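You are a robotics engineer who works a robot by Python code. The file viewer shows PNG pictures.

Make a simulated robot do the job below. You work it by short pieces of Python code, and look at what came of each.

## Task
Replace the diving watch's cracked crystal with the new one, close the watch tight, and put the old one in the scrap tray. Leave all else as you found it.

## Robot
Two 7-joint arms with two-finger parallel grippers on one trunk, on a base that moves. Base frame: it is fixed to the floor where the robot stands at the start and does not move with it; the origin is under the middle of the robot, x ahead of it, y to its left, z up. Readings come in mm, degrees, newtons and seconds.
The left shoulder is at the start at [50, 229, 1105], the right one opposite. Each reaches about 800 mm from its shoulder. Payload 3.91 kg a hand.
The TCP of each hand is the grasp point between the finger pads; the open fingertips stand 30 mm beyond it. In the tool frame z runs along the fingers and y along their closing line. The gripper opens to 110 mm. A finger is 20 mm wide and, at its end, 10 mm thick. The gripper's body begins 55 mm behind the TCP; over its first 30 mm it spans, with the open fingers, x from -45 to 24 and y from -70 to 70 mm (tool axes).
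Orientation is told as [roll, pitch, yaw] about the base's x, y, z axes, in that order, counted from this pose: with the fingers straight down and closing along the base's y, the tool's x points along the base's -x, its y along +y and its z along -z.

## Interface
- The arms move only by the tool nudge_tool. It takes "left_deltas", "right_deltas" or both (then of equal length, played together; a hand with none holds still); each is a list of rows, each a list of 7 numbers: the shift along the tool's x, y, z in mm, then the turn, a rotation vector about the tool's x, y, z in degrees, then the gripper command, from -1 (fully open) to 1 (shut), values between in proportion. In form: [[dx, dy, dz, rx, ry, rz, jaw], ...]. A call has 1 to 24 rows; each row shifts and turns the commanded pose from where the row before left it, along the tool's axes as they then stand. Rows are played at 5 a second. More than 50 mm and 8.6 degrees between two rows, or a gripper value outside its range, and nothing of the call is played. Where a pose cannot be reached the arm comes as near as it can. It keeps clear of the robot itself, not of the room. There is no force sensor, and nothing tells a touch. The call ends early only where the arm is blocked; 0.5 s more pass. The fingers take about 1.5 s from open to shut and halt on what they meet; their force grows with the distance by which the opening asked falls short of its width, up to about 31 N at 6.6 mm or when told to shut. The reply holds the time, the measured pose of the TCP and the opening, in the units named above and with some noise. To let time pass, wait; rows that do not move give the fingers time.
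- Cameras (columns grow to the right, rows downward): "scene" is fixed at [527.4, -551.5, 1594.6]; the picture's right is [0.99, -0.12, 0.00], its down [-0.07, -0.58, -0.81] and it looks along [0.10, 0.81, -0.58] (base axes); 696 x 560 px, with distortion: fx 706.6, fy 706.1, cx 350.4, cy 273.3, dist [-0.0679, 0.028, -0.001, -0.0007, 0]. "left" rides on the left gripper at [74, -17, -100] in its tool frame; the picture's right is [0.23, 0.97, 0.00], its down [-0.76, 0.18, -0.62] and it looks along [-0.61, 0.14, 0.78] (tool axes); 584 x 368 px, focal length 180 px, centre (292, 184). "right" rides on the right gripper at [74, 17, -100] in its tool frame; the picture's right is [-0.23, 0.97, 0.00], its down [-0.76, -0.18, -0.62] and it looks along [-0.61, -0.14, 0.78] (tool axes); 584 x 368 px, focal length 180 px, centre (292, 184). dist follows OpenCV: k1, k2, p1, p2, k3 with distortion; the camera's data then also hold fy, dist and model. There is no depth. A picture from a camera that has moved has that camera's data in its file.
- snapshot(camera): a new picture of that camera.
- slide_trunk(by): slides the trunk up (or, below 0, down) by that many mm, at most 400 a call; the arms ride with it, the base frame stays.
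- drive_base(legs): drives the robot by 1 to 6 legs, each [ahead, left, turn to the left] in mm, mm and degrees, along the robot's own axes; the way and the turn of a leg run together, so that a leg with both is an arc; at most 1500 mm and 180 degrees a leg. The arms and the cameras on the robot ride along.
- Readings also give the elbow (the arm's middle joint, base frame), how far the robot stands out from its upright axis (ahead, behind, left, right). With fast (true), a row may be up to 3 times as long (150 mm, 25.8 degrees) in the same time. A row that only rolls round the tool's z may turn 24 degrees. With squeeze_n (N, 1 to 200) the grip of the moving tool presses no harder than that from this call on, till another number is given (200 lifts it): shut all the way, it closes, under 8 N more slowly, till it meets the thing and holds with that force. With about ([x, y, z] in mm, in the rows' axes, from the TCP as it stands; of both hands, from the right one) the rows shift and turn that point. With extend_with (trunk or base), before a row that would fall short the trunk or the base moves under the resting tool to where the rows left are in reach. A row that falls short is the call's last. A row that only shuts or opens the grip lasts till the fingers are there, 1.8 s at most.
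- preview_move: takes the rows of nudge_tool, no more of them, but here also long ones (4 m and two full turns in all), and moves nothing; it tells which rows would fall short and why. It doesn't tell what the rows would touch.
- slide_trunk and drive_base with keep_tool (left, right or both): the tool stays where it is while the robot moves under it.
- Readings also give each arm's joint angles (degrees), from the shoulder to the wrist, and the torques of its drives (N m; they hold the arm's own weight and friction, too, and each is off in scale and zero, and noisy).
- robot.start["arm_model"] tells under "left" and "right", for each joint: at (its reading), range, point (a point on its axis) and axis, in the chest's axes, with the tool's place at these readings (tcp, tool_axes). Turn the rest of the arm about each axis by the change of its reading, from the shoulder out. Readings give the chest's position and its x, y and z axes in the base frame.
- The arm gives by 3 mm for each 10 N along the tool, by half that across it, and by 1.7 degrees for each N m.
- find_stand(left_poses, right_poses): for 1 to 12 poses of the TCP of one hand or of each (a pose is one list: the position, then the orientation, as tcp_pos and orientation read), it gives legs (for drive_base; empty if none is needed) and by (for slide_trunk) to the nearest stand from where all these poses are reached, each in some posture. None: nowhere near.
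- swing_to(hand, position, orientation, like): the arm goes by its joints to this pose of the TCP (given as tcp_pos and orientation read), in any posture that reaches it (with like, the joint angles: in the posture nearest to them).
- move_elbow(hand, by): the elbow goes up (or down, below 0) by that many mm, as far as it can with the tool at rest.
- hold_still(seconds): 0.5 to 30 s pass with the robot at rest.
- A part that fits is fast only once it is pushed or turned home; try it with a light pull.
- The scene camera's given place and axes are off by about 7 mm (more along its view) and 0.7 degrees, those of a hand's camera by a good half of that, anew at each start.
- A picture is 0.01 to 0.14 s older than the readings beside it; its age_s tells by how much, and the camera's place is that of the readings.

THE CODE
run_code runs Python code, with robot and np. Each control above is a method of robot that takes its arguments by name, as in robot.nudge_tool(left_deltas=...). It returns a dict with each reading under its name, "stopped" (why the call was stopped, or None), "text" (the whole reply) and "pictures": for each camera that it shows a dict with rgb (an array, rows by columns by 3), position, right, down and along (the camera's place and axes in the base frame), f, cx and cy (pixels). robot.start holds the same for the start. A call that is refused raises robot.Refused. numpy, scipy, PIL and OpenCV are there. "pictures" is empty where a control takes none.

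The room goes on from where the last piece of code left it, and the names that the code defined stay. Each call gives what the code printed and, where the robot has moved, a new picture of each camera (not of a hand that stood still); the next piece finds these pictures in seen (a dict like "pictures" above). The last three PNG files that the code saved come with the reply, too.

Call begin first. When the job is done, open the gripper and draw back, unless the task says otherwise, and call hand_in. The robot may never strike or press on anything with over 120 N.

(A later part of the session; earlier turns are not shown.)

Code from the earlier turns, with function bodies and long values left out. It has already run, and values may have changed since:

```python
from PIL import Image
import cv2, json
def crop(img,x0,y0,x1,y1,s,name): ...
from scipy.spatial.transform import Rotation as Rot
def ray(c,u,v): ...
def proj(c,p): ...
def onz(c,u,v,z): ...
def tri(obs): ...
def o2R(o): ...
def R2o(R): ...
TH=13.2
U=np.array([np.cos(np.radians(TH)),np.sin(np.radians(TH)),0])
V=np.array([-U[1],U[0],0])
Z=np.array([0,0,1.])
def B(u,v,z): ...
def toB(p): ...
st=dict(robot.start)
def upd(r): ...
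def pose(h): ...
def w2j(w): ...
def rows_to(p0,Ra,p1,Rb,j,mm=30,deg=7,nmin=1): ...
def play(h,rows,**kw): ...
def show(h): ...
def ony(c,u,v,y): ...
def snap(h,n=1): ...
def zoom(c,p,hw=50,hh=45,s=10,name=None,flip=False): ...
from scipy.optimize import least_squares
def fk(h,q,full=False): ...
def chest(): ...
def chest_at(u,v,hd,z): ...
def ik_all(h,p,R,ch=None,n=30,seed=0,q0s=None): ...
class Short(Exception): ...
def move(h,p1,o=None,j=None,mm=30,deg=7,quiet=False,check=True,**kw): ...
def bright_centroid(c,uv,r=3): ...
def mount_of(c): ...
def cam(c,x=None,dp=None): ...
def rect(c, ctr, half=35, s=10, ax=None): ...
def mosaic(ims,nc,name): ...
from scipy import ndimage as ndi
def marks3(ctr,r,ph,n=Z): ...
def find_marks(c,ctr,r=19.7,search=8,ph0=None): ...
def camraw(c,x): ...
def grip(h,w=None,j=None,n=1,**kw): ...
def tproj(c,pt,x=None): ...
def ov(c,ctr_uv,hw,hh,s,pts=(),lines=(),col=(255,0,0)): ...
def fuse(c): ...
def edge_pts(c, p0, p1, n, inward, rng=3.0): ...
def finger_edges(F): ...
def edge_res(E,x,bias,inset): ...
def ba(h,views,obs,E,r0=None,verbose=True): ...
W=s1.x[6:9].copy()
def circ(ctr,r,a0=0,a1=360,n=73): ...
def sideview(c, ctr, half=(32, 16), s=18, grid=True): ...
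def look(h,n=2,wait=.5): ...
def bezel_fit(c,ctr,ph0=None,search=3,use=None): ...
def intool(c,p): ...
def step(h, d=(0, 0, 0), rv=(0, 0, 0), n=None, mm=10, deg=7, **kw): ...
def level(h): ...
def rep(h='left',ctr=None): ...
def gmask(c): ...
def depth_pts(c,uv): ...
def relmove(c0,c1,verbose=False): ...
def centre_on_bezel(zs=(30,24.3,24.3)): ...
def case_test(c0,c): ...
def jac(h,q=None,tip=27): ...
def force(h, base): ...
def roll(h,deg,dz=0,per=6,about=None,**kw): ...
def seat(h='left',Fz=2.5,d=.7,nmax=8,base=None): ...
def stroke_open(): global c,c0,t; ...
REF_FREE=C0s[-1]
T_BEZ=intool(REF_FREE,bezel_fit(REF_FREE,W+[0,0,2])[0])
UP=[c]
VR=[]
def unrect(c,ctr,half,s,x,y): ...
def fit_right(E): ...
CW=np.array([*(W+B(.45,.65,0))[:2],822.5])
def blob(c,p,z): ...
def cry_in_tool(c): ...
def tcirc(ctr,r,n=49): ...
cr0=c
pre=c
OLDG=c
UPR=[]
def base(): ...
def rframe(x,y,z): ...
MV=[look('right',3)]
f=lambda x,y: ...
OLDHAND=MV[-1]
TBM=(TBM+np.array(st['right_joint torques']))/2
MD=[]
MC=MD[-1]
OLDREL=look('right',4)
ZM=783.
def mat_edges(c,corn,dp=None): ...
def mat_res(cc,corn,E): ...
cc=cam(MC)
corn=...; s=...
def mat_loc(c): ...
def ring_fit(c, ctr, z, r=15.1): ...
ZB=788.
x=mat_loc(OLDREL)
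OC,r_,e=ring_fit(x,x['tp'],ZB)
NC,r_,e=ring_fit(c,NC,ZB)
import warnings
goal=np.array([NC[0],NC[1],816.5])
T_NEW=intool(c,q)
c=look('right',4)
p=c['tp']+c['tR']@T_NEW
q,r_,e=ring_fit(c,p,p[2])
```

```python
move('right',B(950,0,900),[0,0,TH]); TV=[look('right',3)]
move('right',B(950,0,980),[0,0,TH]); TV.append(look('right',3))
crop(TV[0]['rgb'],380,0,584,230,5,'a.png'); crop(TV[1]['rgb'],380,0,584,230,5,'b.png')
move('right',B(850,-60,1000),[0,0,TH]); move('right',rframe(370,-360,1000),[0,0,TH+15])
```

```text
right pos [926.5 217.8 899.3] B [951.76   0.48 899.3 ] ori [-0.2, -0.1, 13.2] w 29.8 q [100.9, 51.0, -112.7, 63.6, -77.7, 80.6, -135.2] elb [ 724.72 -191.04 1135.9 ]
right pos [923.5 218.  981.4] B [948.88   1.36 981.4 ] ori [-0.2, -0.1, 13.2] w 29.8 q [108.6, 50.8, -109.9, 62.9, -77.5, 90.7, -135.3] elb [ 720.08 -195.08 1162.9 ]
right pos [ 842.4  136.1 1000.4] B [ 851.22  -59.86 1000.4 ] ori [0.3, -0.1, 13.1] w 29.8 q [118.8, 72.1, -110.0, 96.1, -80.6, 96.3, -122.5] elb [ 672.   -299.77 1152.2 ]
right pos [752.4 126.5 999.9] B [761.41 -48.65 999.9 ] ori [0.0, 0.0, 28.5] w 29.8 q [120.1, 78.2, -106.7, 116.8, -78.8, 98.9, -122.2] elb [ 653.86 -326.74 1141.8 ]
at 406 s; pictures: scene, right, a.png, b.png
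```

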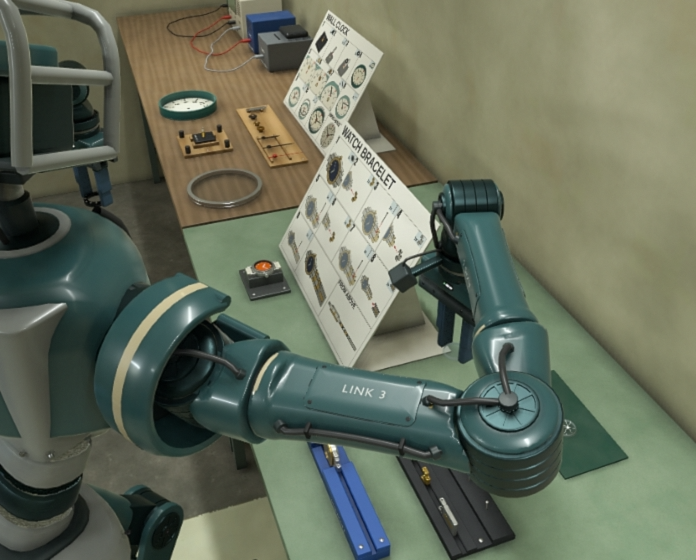

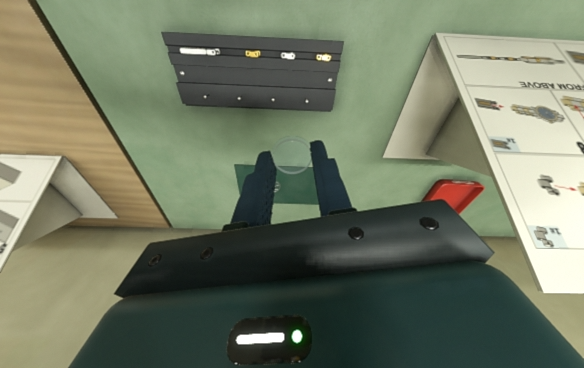

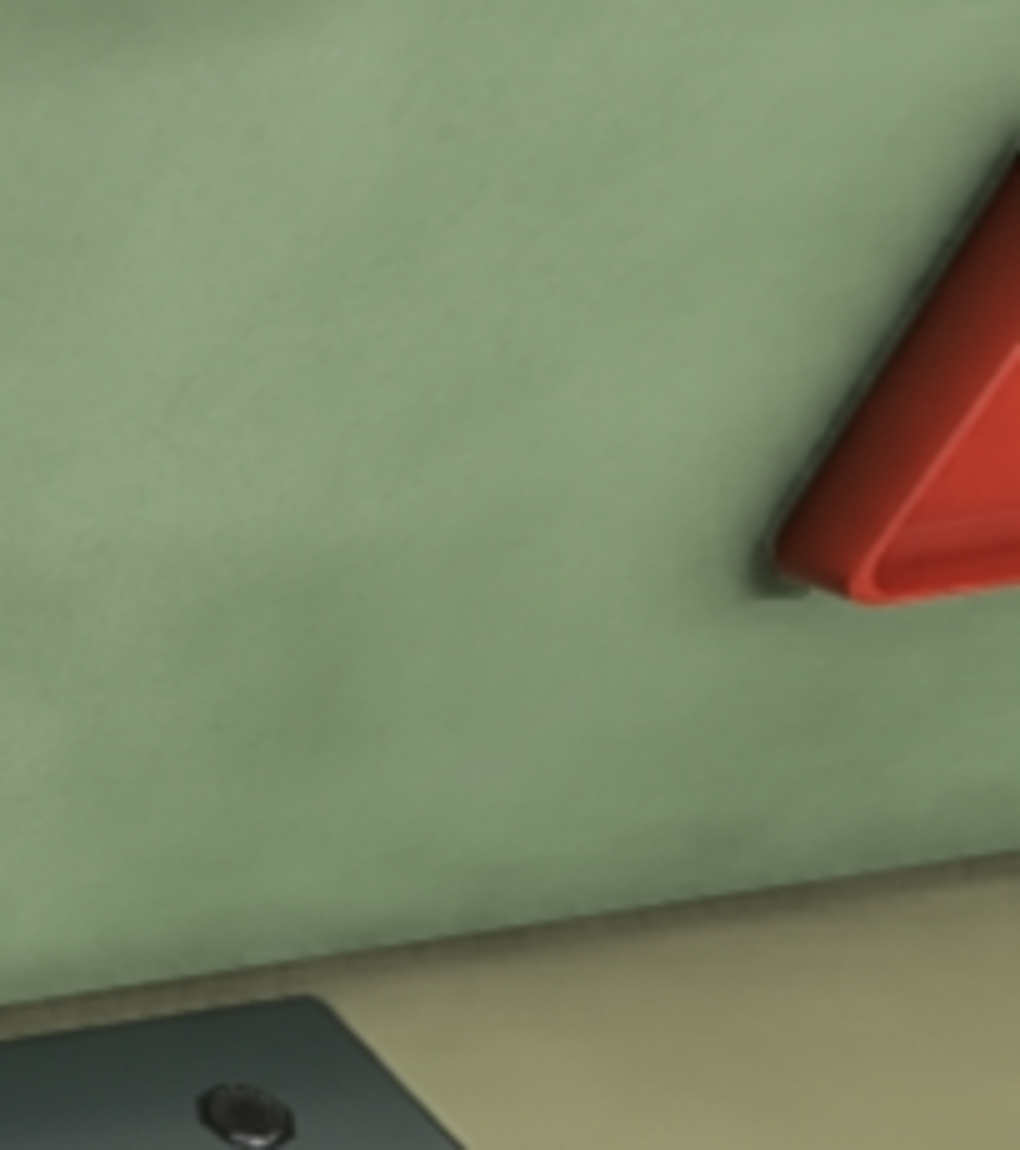

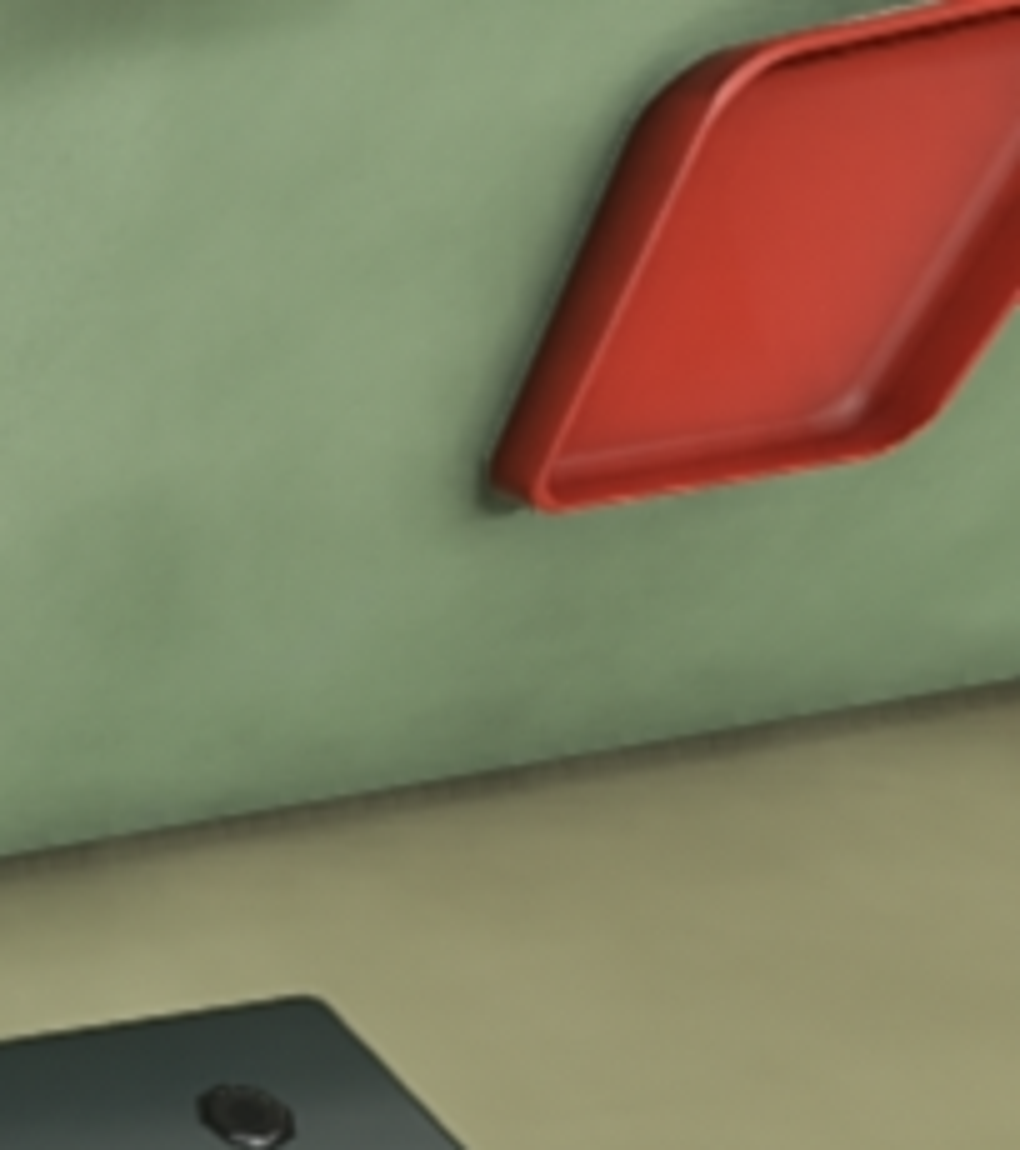

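```python
TV.append(look('right',3))
r=upd(robot.drive_base(legs=[[-137,0,0]])); print(base())
r=upd(robot.drive_base(legs=[[0,0,-base()[2]]])); b=base(); print(b)
r=upd(robot.drive_base(legs=[[141-b[0],399-b[1],0]])); print(base())
move('right',B(530,220,980),[0,0,TH]); move('right',B(570,400,930),[0,0,TH]); move('right',OLDG['tp']+[0,0,40],[0,0,TH]); move('right',OLDG['tp']+[0,0,12],[0,0,TH],mm=8)
c=look('right',3); print(relmove(OLDG,c,True),toB(c['tp']-OLDG['tp']))
mosaic([ov(x,tproj(x,[0,0,30])-[0,8],40,42,8)[::-1,::-1] for x in (UPR[2],c)],2,'a.png')
```

```text
[141.45 -37.18  34.5 ]
[136.98 -38.7   -0.1 ]
[142.89 395.52  -0.3 ]
right pos [467.6 333.8 980.7] B [531.47 218.2  980.7 ] ori [0.1, 0.1, 13.0] w 29.8 q [112.8, 48.5, -104.2, 118.7, -75.3, 85.7, -112.4] elb [ 397.14  -49.7  1186.9 ]
right pos [462.7 519.3 929.2] B [569.06 399.92 929.2 ] ori [0.0, 0.2, 13.0] w 29.8 q [104.3, 13.1, -104.1, 95.3, -76.7, 78.4, -101.0] elb [ 493.36  113.95 1177.4 ]
right pos [496.6 576.1 892.5] B [615.03 447.48 892.5 ] ori [-0.2, -0.2, 13.6] w 29.8 q [98.2, 1.9, -105.2, 76.3, -78.5, 77.8, -108.6] elb [ 503.94  174.84 1143.5 ]
right pos [496.7 580.3 865.2] B [616.09 451.55 865.2 ] ori [0.2, 0.0, 13.4] w 29.8 q [95.3, 1.3, -106.7, 75.1, -80.3, 75.3, -108.6] elb [ 505.45  179.11 1126.9 ]
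  n 16 res 0.0546975545440489
(array([ 0.07,  2.24, 11.93]), array([ 0.29, -0.04,  0.12])) [ 0.38  1.41 12.51]
at 422 s; pictures: scene, right, left, a.png
```

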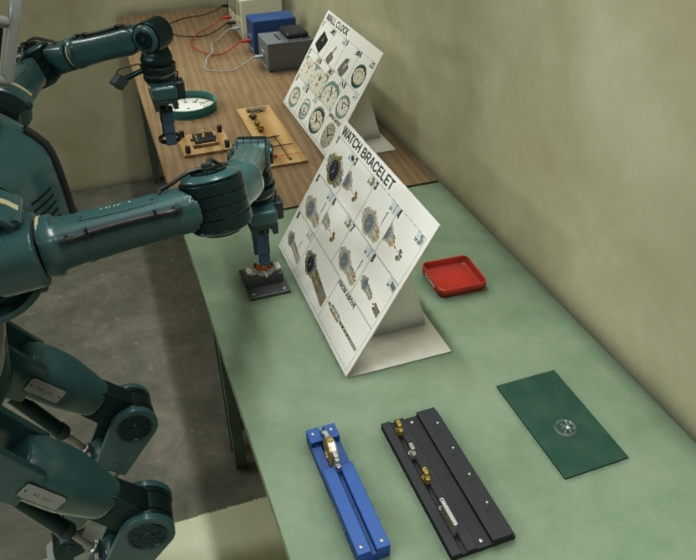

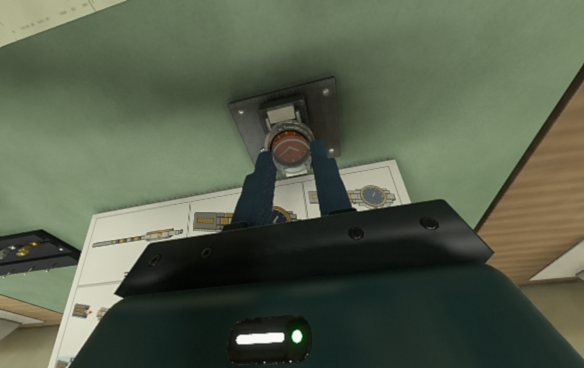

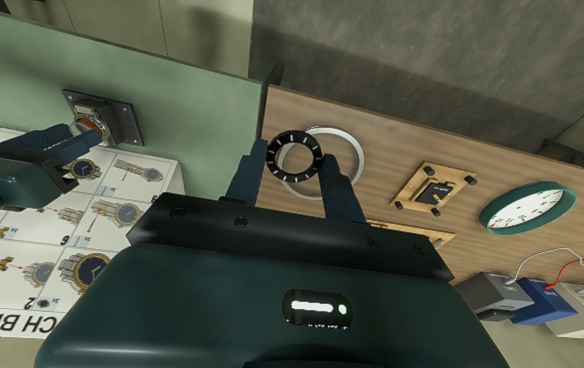

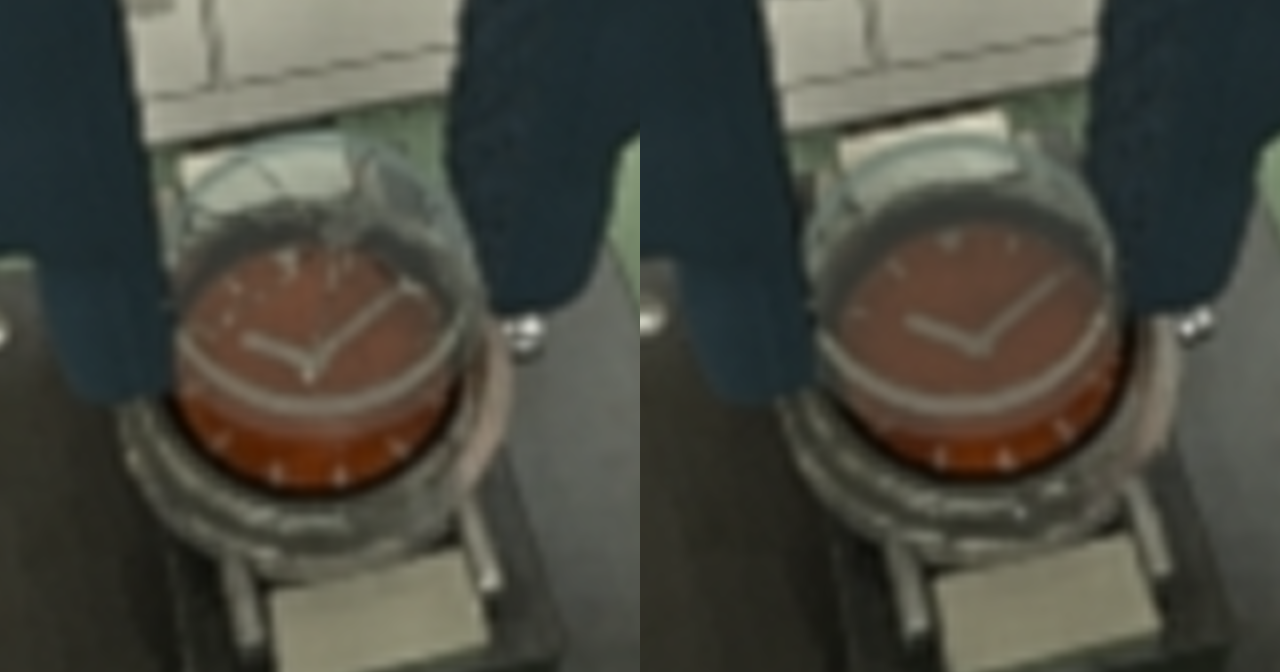

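```python
def relpose(c0,c1):
    a=cv2.cvtColor(c0['rgb'],cv2.COLOR_RGB2GRAY);b=cv2.cvtColor(c1['rgb'],cv2.COLOR_RGB2GRAY)
    b=np.clip(b*(a.mean()/b.mean()),0,255).astype(np.uint8)
    m=cv2.erode(gmask(c0)&gmask(c1),np.ones((7,7),np.uint8))
    uv=cv2.goodFeaturesToTrack(a,1500,.002,3,mask=m).reshape(-1,2); X,ok=depth_pts(c0,uv); uv,X=uv[ok],X[ok]
    ev=cv2.cornerMinEigenVal(a,5)[uv[:,1].astype(int),uv[:,0].astype(int)]; k=np.argsort(-ev)[:120]; k=k[ev[k]>3e-4]; uv,X=uv[k],X[k]
    g=proj(cam(c1),X).astype(np.float32)
    uv1,s,_=cv2.calcOpticalFlowPyrLK(a,b,uv,g.copy(),winSize=(9,9),maxLevel=1,flags=cv2.OPTFLOW_USE_INITIAL_FLOW); s=s.ravel()>0
    so=least_squares(lambda y:np.r_[(proj(cam(c1,None,y),X[s])-uv1[s]).ravel()/.15,y[:3]/1.,y[3:]/.2],np.zeros(6),loss='cauchy')
    d=dict(c1); d['tp']=c1['tp']+so.x[:3]; d['tR']=Rot.from_rotvec(so.x[3:],degrees=True).as_matrix()@c1['tR']; d['n']=s.sum(); return d
SEAT0=OLDG['tp']+OLDG['tR']@[.09,.22,28.5]; print('old crystal when gripped',toB(SEAT0-CW))
ZD=OLDG['tp'][2]-30.83-4.0
def dial_fit(c,ctr):
    cc=cam(c); g=c['img'][...,1]+c['img'][...,2]; best=[]
    du=np.arange(-2.5,2.51,.05); A,Bb=np.meshgrid(du,du); D=A.reshape(-1,1)*U+Bb.reshape(-1,1)*V
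    def sc(ang,r0,r1):
        e=np.cos(np.radians(ang))*U+np.sin(np.radians(ang))*V; n=np.cross(Z,e); out=0
        for r in np.linspace(r0,r1,8):
            for k,w in((0,2),(1.3,-1),(-1.3,-1)):
                uv=proj(cc,np.array([ctr[0],ctr[1],ZD])+D+r*e+k*n); out=out+w*ndi.map_coordinates(g,[uv[:,1],uv[:,0]],order=3,prefilter=False)
        return out
    s=sc(54,2.5,7.5)+sc(-59,2.5,9); return np.array([ctr[0],ctr[1],ZD])+D[s.argmax()]
ims=[]
for x in (UPR[1],UPR[2],UPR[3],c):
    y=relpose(OLDG,x); q=dial_fit(y,SEAT0); print(y['n'],toB(y['tp']-OLDG['tp']),'dial - old',toB(q-SEAT0)[:2])
    im=rect(cam(y),np.array([SEAT0[0],SEAT0[1],ZD]),20,12); im=np.clip(im*1.6,0,255).astype(np.uint8); cv2.drawMarker(im,(240,240),(0,255,255),cv2.MARKER_CROSS,400); ims.append(im)
mosaic(ims,2,'a.png')
```

```text
old crystal when gripped [-0.68  0.04  2.28]
26 [-0.25 -0.48  6.3 ] dial - old [ 0.35 -0.25]
26 [-0.31 -0.36 16.24] dial - old [ 0.4 -0.2]
26 [ 0.16 -0.04 40.56] dial - old [ 0.25 -0.2 ]
26 [ 0.15  2.05 11.88] dial - old [ 0.2  -0.15]
at 422 s; pictures: a.png
```

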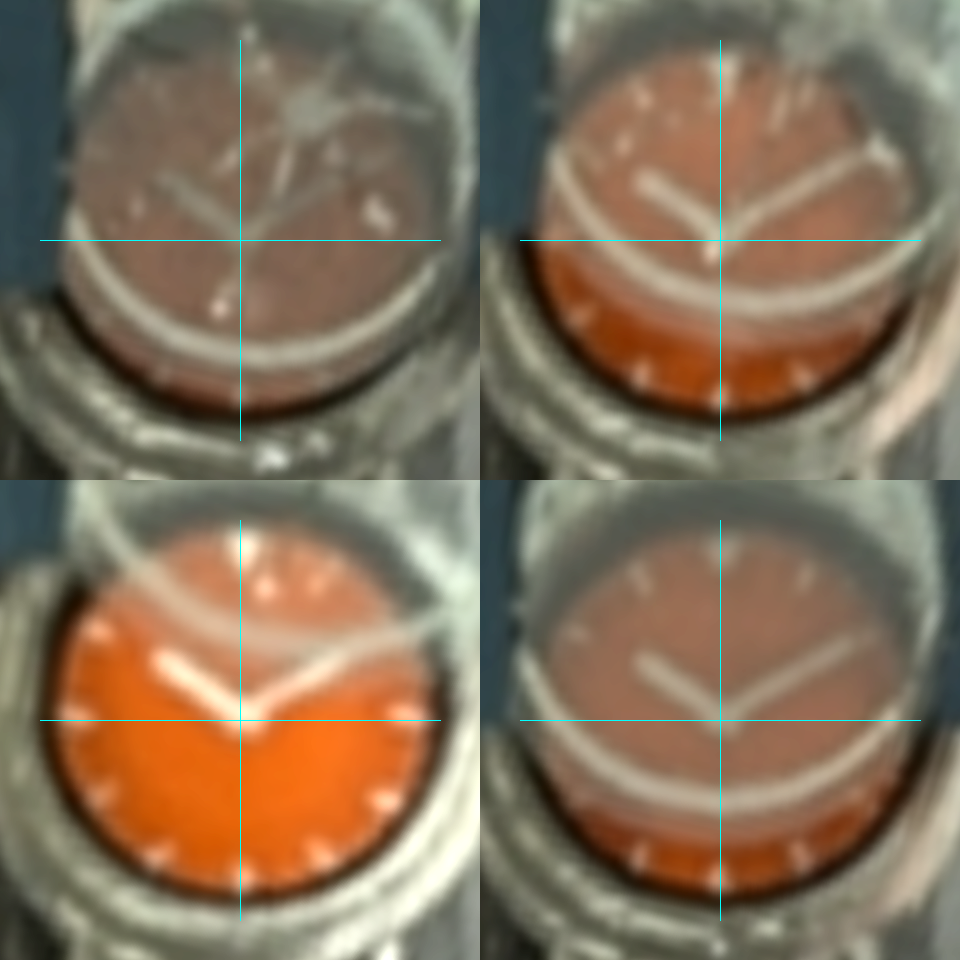

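```python
SEAT=SEAT0+B(.15,-.15,0); TN=np.array([.22,.21,28.31])
def err():
    c=relpose(OLDG,look('right',3)); return c,toB(c['tp']+c['tR']@TN-SEAT)
c,e=err(); step('right',B(-e[0],-e[1],6-e[2]),n=3)
for i in range(8):
    c,e=err(); print(e,st['right_orientation'],st['right_joint torques'])
    if np.hypot(*e[:2])<.35: break
    step('right',B(-e[0]*.5,-e[1]*.5,(5-e[2])*.4))
TBI=np.array(st['right_joint torques']); upd(robot.hold_still(seconds=.5)); TBI=(TBI+np.array(st['right_joint torques']))/2
for i in range(14):
    far=np.hypot(*e[:2])>.5 and e[2]>2.2
    step('right',B(-e[0]*.4,-e[1]*.4,(0 if far else -.9))); c,e=err(); F=force('right',TBI); print(e,F,c['w'])
    if F[2]>1.8: break
mosaic([ov(x,tproj(x,[0,0,30]),36,36,9)[::-1,::-1] for x in (OLDG,c)],2,'a.png')
```

```text
[-0.66 -0.29  6.13] [0.2, -0.1, 13.3] [13.71, 0.21, 5.81, -1.85, 0.18, 0.06, 0.07]
[ 0.33 -0.59  5.88] [0.2, -0.1, 13.3] [13.28, 0.39, 5.59, -1.82, 0.18, 0.04, 0.08]
[-0.39  0.63  4.98] [0.2, -0.1, 13.3] [13.27, 0.62, 5.53, -1.95, 0.18, 0.07, 0.06]
[-0.63 -0.34  4.97] [0.2, -0.1, 13.3] [13.28, 0.01, 5.65, -1.77, 0.17, 0.06, 0.06]
[-0.63 -0.11  4.88] [0.2, -0.1, 13.3] [13.11, 0.15, 5.56, -1.86, 0.17, 0.05, 0.05]
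[0.13 0.11 5.  ] [0.2, -0.1, 13.3] [13.46, 0.86, 5.61, -1.83, 0.2, 0.07, 0.07]
[0.18 0.05 4.99] [-0.03 -0.17  0.4 ] 29.8
[0.3  0.13 3.28] [ 0.02 -0.05 -0.01] 29.8
[0.13 0.11 2.52] [-0.03 -0.2   0.23] 29.8
[0.1  0.1  2.51] [-0.09 -0.19 -0.15] 29.8
[0.36 0.13 1.21] [ 0.14 -0.3   0.37] 29.8
[0.19 0.28 0.35] [-0.01 -0.12  0.73] 29.8
[-0.09 -0.42  0.55] [0.46 1.16 2.38] 29.8
at 435 s; pictures: scene, right, a.png
```

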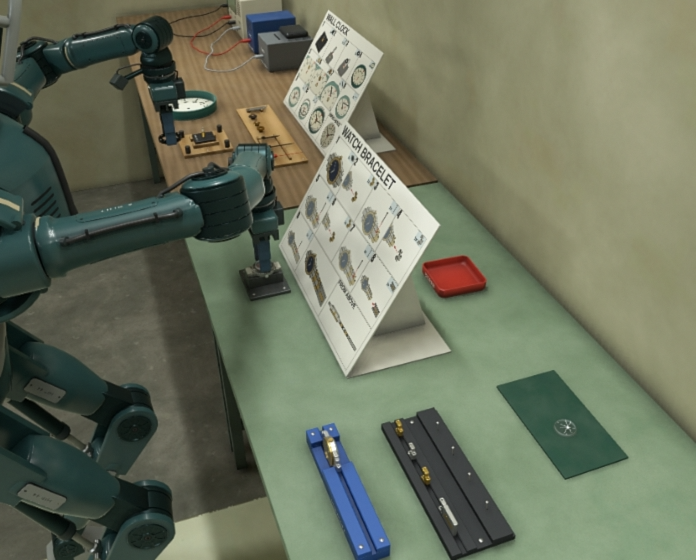

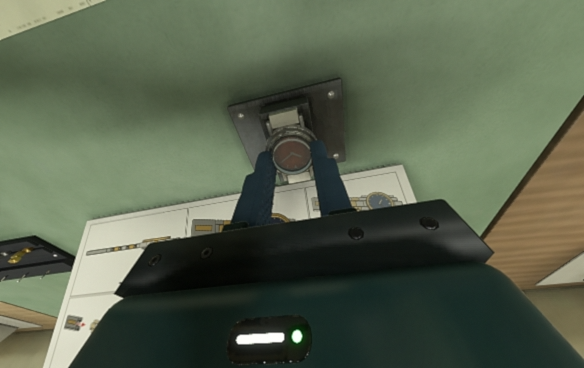

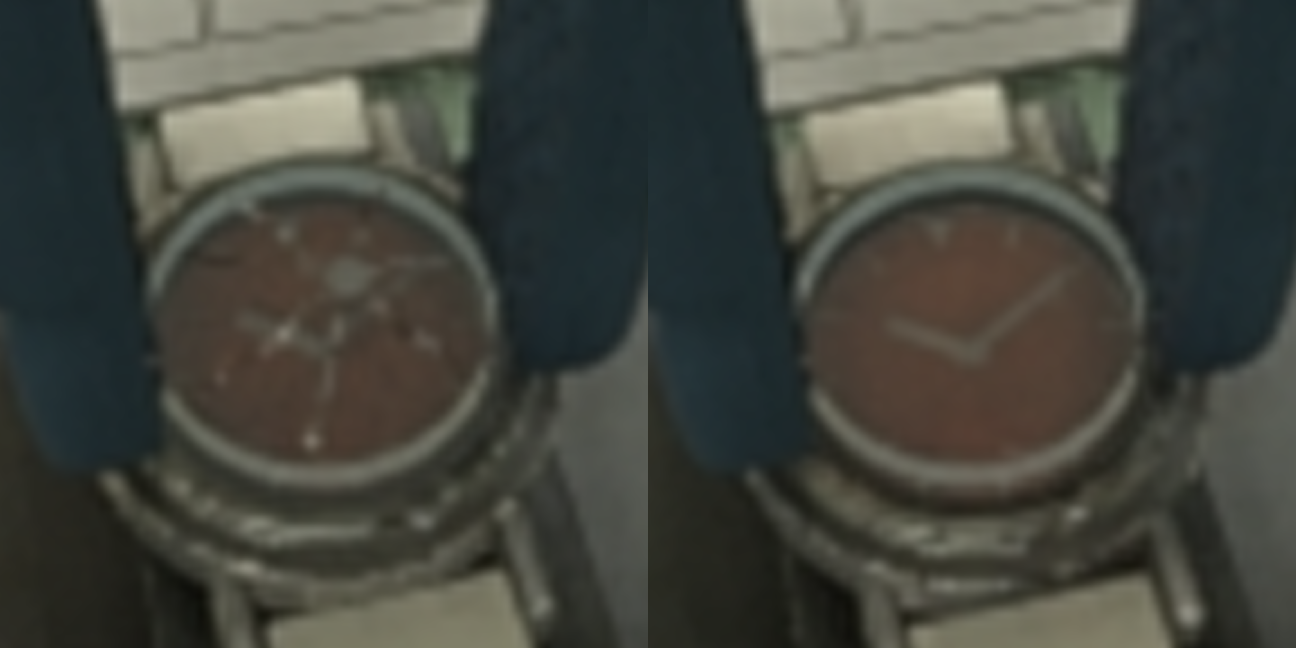

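```python
step('right',B(.1,.25,-.8)); c,e=err(); print(e,force('right',TBI))
step('right',B(0,0,-.6)); c,e=err(); print(e,force('right',TBI))
step('right',B(0,0,1.4)); c,e=err(); print(e,force('right',TBI))
grip('right',38); c,e=err(); print(e,force('right',TBI)); REL=c
step('right',[0,0,8],mm=2); c,e=err(); NEWIN=c
zb=SEAT0[2]
for nm,x in (('old before',relpose(OLDG,cr0)),('old pre',relpose(OLDG,pre)),('new released',REL),('new lifted',c)):
    q,r_,e_=ring_fit(x,SEAT0,zb); print(nm,toB(q-SEAT0),r_,e_,'dial',toB(dial_fit(x,SEAT0)-SEAT0)[:2])
mosaic([ov(x,proj(cam(x),SEAT0),36,36,9)[::-1,::-1] for x in (relpose(OLDG,cr0),c)],2,'a.png')
```

```text
[-0.09 -0.42  0.58] [-0.2  -0.09  4.33]
[-0.08 -0.42  0.56] [-0.15 -0.02  4.21]
[-0.32  0.01  0.34] [-0.   -0.07  3.19]
[-0.17 -0.03 -1.09] [ 0.03 -0.2   0.02]
old before [ 0.34 -0.18  0.  ] 15.27882344616852 0.055609060028881 dial [ 0.3  -0.15]
old pre [-0.09  0.63  0.  ] 15.182889509356622 0.05074680599479198 dial [0.05 0.  ]
new released [ 0.44 -0.13  0.  ] 15.432480862039924 0.12193175473146844 dial [-0.2 -0.2]
new lifted [ 0.61 -0.23  0.  ] 15.489045260048888 0.09322127995703156 dial [-0.1 -0.3]
at 441 s; pictures: scene, right, a.png
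```

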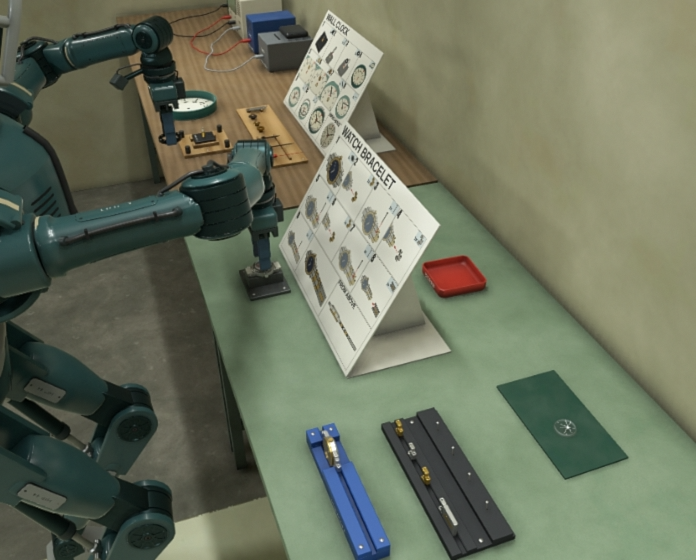

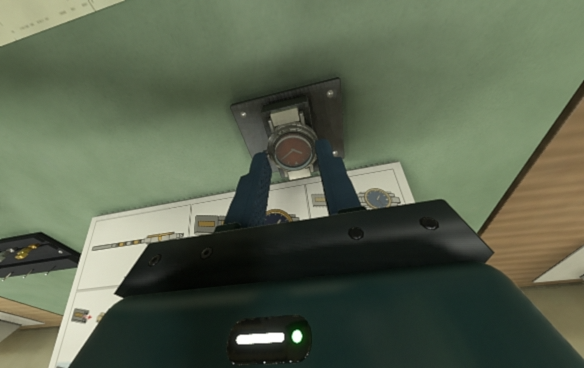

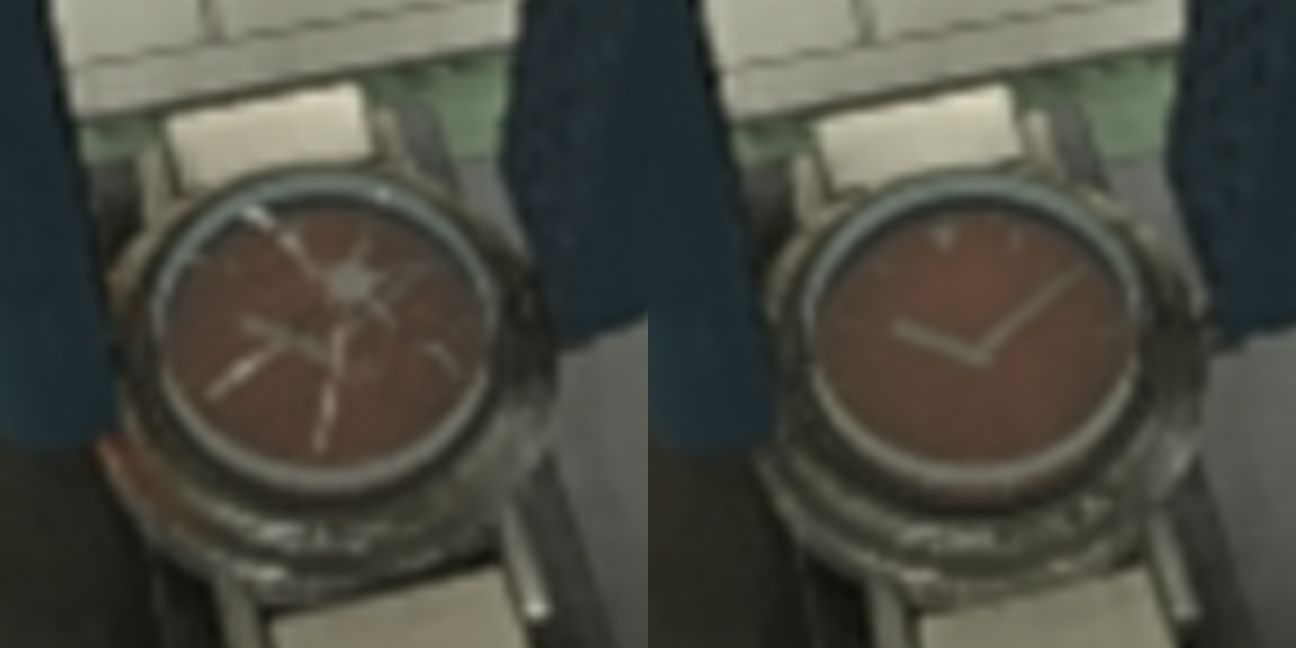

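```python
grip('right',70)
VN=[]
for yaw in (20,-40,-100,-160,-220):
    move('right',W+[0,0,42],[0,0,TH+yaw],quiet=True); VN.append(look('right',3))
move('right',W+[0,0,45],[0,0,TH-110],quiet=True); move('right',W+[0,0,55],[0,0,TH],quiet=True)
move('right',B(590,448,885),[0,-35,TH]); move('right',B(590,448,874),[0,-63,TH]); SN=look('right',4)
cc=cam(SN); print(toB(cc['position']))
Image.fromarray(sideview(cc,W-[0,0,8],(34,20))).save('b.png')
ims=[]
for i,x in enumerate(VN):
    ims.append(rect(cam(VR[1+2*i]),W-[0,0,2],24,6))
ims+=[rect(cam(x),W-[0,0,2],24,6) for x in VN]
mosaic(ims,5,'a.png')
```

```text
right pos [473.3 570.7 883.3] B [591.11 447.54 883.3 ] ori [0.1, -35.3, 13.1] w 70.2 q [106.8, -0.1, -117.1, 104.5, -116.2, 70.0, -66.5] elb [ 492.37  184.64 1185.8 ]
right pos [471.5 570.8 875.1] B [589.39 448.05 875.1 ] ori [-0.6, -62.7, 13.7] w 70.2 q [104.8, -10.8, -128.6, 109.2, -142.4, 86.8, -42.0] elb [ 492.25  239.73 1166.8 ]
[469.99 466.03 856.19]
at 464 s; pictures: scene, right, b.png, a.png
```

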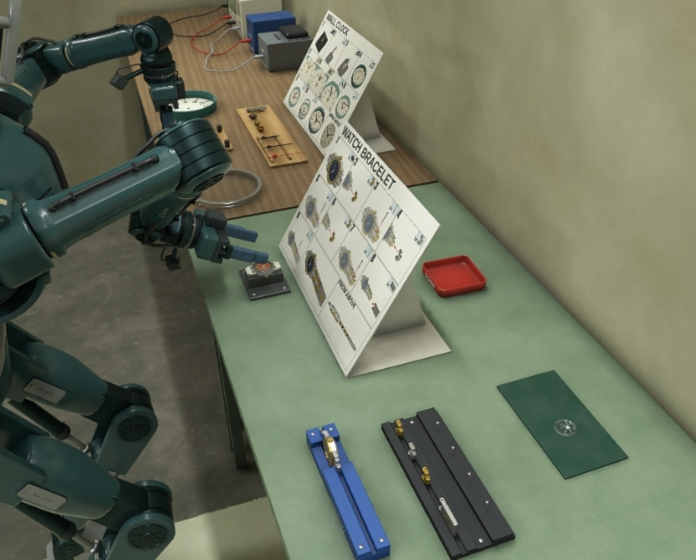

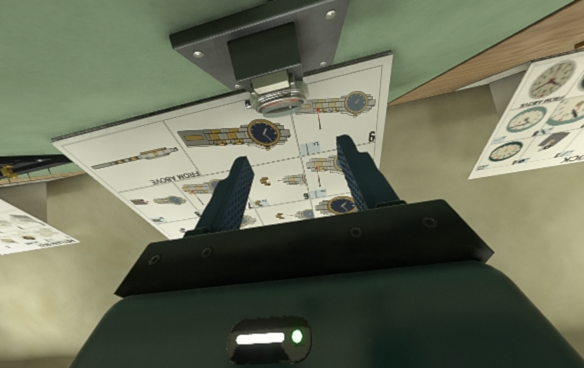

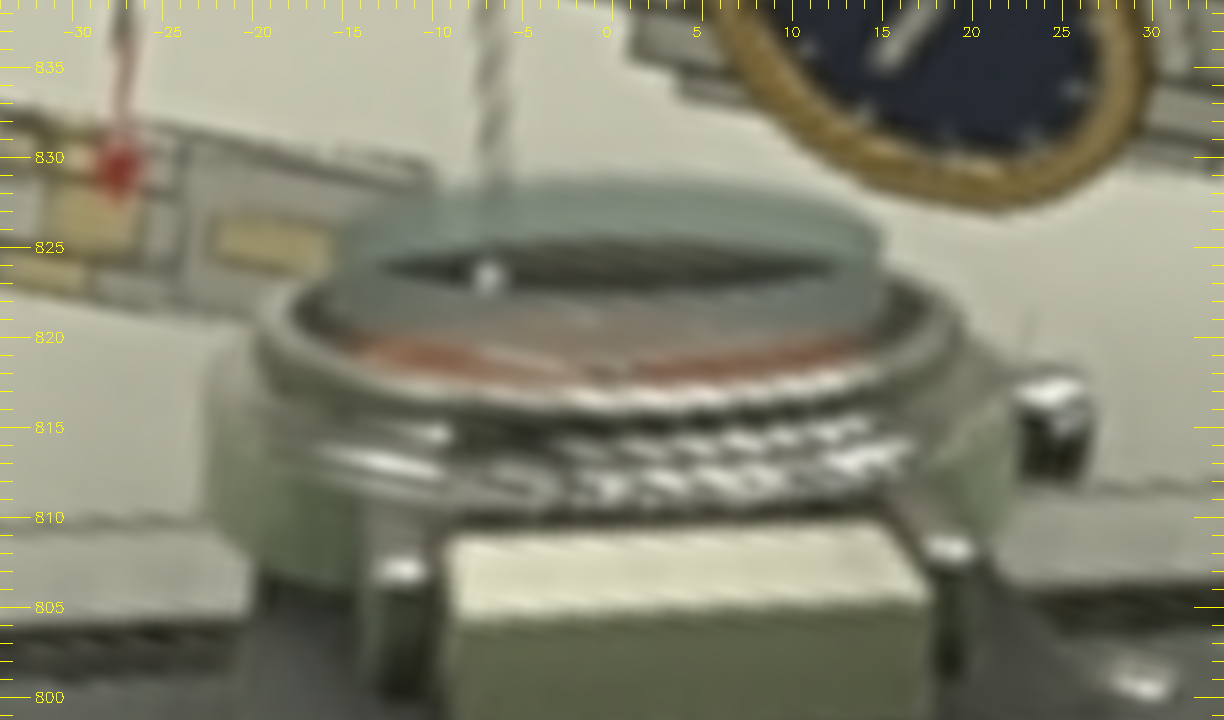

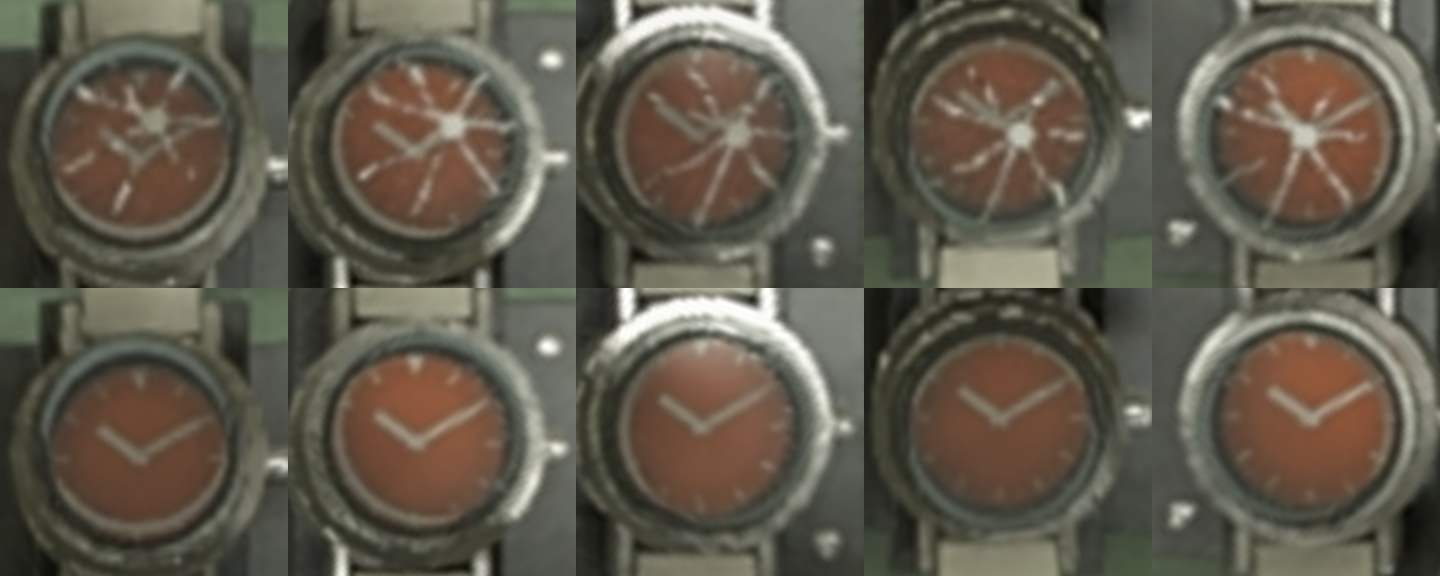

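```python
move('right',B(575,448,900),[0,-30,TH]); move('right',B(560,400,945),[0,0,TH]); move('right',B(530,220,980),[0,0,TH]); move('right',rframe(360,-380,1000),[0,0,TH-20])
move('left',B(560,560,950),[0,0,TH]); move('left',REF_FREE['tp']+[0,0,50],[0,0,TH]); move('left',REF_FREE['tp']+[0,0,45],[0,0,TH+80]); move('left',REF_FREE['tp']+[0,0,16],[0,0,TH+80],mm=8)
BZ0=REF_FREE['tp']+REF_FREE['tR']@T_BEZ; print(T_BEZ,toB(BZ0-W))
c=relpose(REF_FREE,look('left',3)); b,ph,e_=bezel_fit(c,c['tp']+c['tR']@T_BEZ); print(c['n'],'in tool',intool(c,b),c['w'],toB(c['tp']+c['tR']@T_BEZ-BZ0),st['left_orientation'],st['left_joint torques'])
y=relpose(REF_FREE,UP[3]); print(toB(y['tp']+y['tR']@T_BEZ-BZ0))
mosaic([rect(cam(x),np.array([BZ0[0],BZ0[1],816]),36,9) for x in (y,c)],2,'a.png')
```

```text
right pos [457.2 567.1 899.7] B [574.62 447.71 899.7 ] ori [-0.2, -30.2, 13.2] w 70.2 q [108.1, 1.5, -113.5, 105.5, -109.0, 71.1, -70.4] elb [ 490.95  175.94 1192.8 ]
right pos [454.8 518.7 943.9] B [561.23 401.14 943.9 ] ori [0.4, 0.1, 13.1] w 70.2 q [106.8, 13.8, -103.6, 97.2, -74.5, 78.6, -100.3] elb [ 487.73  112.29 1191.1 ]
right pos [463.2 333.7 981.5] B [527.16 219.11 981.5 ] ori [0.0, 0.0, 13.2] w 70.2 q [115.0, 48.3, -105.6, 119.3, -74.0, 85.1, -112.2] elb [ 395.7   -50.18 1189.7 ]
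right pos [486.3 128.5 999.1] B [502.79  14.06 999.1 ] ori [-0.1, 0.0, -6.7] w 70.2 q [120.1, 82.2, -105.4, 116.6, -79.8, 101.3, -125.5] elb [ 250.89 -135.47 1128.4 ]
left pos [415.4 672.4 950.8] B [557.97 559.78 950.8 ] ori [0.1, -0.1, 13.2] w 46.2 q [84.2, 44.0, -75.9, 113.2, 90.0, -101.0, 68.9] elb [ 433.7   827.84 1080.3 ]
left pos [499.2 579.  899.6] B [618.23 449.71 899.6 ] ori [-0.3, 0.0, 13.1] w 46.2 q [80.8, 21.5, -81.0, 90.8, 81.6, -95.4, 68.4] elb [ 490.8   721.39 1063.8 ]
left pos [497.9 574.5 899.6] B [615.93 445.63 899.6 ] ori [0.1, -0.2, 93.3] w 46.2 q [79.4, 20.5, -78.4, 90.9, 80.0, -98.0, 149.1] elb [ 490.58  716.1  1051.7 ]
left pos [498.1 574.5 871.5] B [616.13 445.58 871.5 ] ori [0.1, -0.3, 93.2] w 46.2 q [76.5, 20.8, -80.0, 90.6, 77.2, -95.4, 148.4] elb [ 485.61  715.93 1037.7 ]
[-0.1  -0.11 23.81] [ 0.45 -0.38  2.38]
120 in tool [ 0.04 -0.15 23.63] 46.2 [-0.64 -1.09 17.31] [0.1, -0.2, 93.2] [13.75, 1.55, 6.6, 2.04, 0.07, 0.07, -0.04]
[-0.81  0.4  19.88]
at 479 s; pictures: scene, right, left, a.png
```

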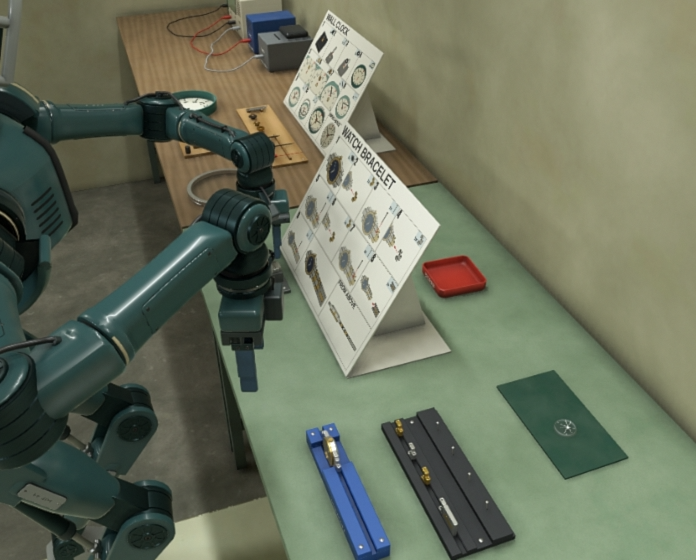

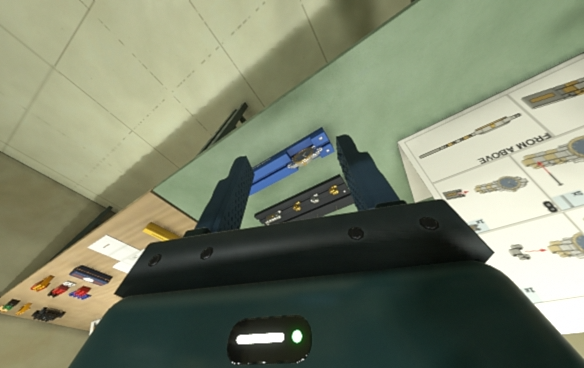

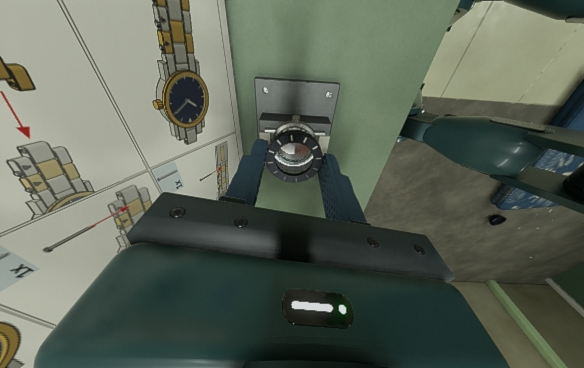

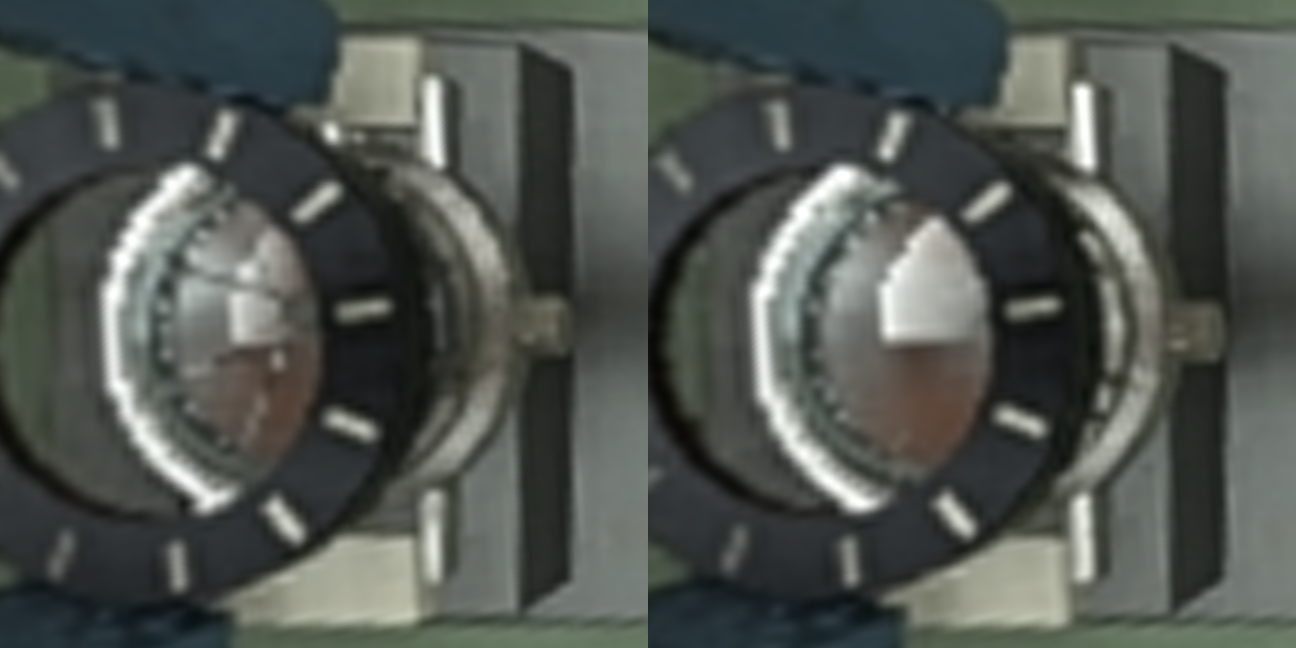

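```python
BZT=BZ0+B(-.45,-.25,0)
def errL():
    c=relpose(REF_FREE,look('left',2)); return c,toB(c['tp']+c['tR']@T_BEZ-BZT)
c,e=errL(); step('left',B(-e[0],-e[1],8-e[2]),n=4)
for i in range(8):
    c,e=errL(); print(e,st['left_orientation'],st['left_joint torques'])
    if np.hypot(*e[:2])<.35: break
    step('left',B(-e[0]*.5,-e[1]*.5,(7-e[2])*.4))
TB=np.array(st['left_joint torques']); upd(robot.hold_still(seconds=.5)); TB=(TB+np.array(st['left_joint torques']))/2
for i in range(20):
    far=np.hypot(*e[:2])>.5 and e[2]>1
    step('left',B(-e[0]*.4,-e[1]*.4,(0 if far else -1.0))); c,e=errL(); F=force('left',TB); print(e,F,c['w'])
    if F[2]>2: break
mosaic([ov(x,tproj(x,[0,0,25])-[0,8],42,42,8)[::-1,::-1] for x in (REF_FREE,c)],2,'a.png')
```

```text
[0.29 0.27 7.2 ] [0.1, -0.2, 93.2] [13.93, 1.22, 6.39, 1.91, 0.09, 0.02, 0.0]
[-0.28  0.39  7.65] [0.1, -0.2, 93.2] [13.39, 0.7, 6.38, 2.07, 0.05, 0.07, 0.0]
[ 0.66 -0.03  7.49] [0.1, -0.2, 93.2] [13.72, 1.33, 6.42, 2.04, 0.06, 0.07, -0.04]
[-0.3   0.35  7.34] [0.1, -0.2, 93.2] [13.36, 1.12, 6.28, 2.07, 0.08, 0.1, -0.04]
[-0.26  0.34  7.37] [0.1, -0.2, 93.2] [13.52, 1.16, 6.4, 1.96, 0.05, 0.06, -0.03]
[-0.27  0.31  7.37] [0.1, -0.2, 93.2] [13.34, 1.25, 6.49, 2.01, 0.05, 0.06, -0.01]
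[ 0.3  -1.08  7.42] [0.1, -0.2, 93.2] [13.81, 1.45, 6.43, 2.04, 0.1, 0.09, -0.02]
[ 0.31 -0.99  7.34] [0.1, -0.2, 93.2] [13.54, 1.11, 6.27, 1.87, 0.05, 0.08, 0.0]
[0.13 1.38 6.84] [ 0.24  0.19 -0.25] 46.2
[-0.24  0.41  6.74] [ 0.29  0.15 -0.38] 46.2
[ 0.62 -0.01  5.58] [ 0.28  0.02 -0.35] 46.2
[-0.24  0.41  6.5 ] [0.23 0.1  0.32] 46.2
[-0.27  0.38  5.35] [ 0.19  0.15 -0.44] 46.2
[-0.28  0.37  4.11] [ 0.28  0.03 -0.58] 46.2
[0.64 0.14 3.06] [ 0.22 -0.03  0.3 ] 46.2
[0.62 0.18 2.93] [ 0.31  0.15 -0.71] 46.2
[-0.34  0.56  2.83] [0.26 0.08 0.13] 46.2
[-0.71 -0.44  2.62] [ 0.13  0.03 -0.47] 46.2
[ 0.18 -0.91  2.63] [ 0.07  0.06 -0.09] 46.2
[ 0.18 -0.85  2.6 ] [ 0.33  0.05 -0.36] 46.2
[-0.74 -0.38  2.41] [ 0.16  0.23 -0.15] 46.2
[-0.35  0.59  3.35] [ 0.29  0.19 -0.4 ] 46.2
[0.59 0.16 3.34] [ 0.21  0.09 -0.54] 46.2
[0.6  0.25 3.29] [ 0.19 -0.01 -0.03] 46.2
[0.6  0.28 3.28] [ 0.29  0.03 -0.37] 46.2
[-0.33  0.68  3.05] [ 0.26  0.13 -0.33] 46.2
[-0.3   0.63  3.12] [ 0.41  0.15 -0.72] 46.2
[0.63 0.2  3.1 ] [0.11 0.1  0.06] 46.2
at 507 s; pictures: scene, left, a.png
```

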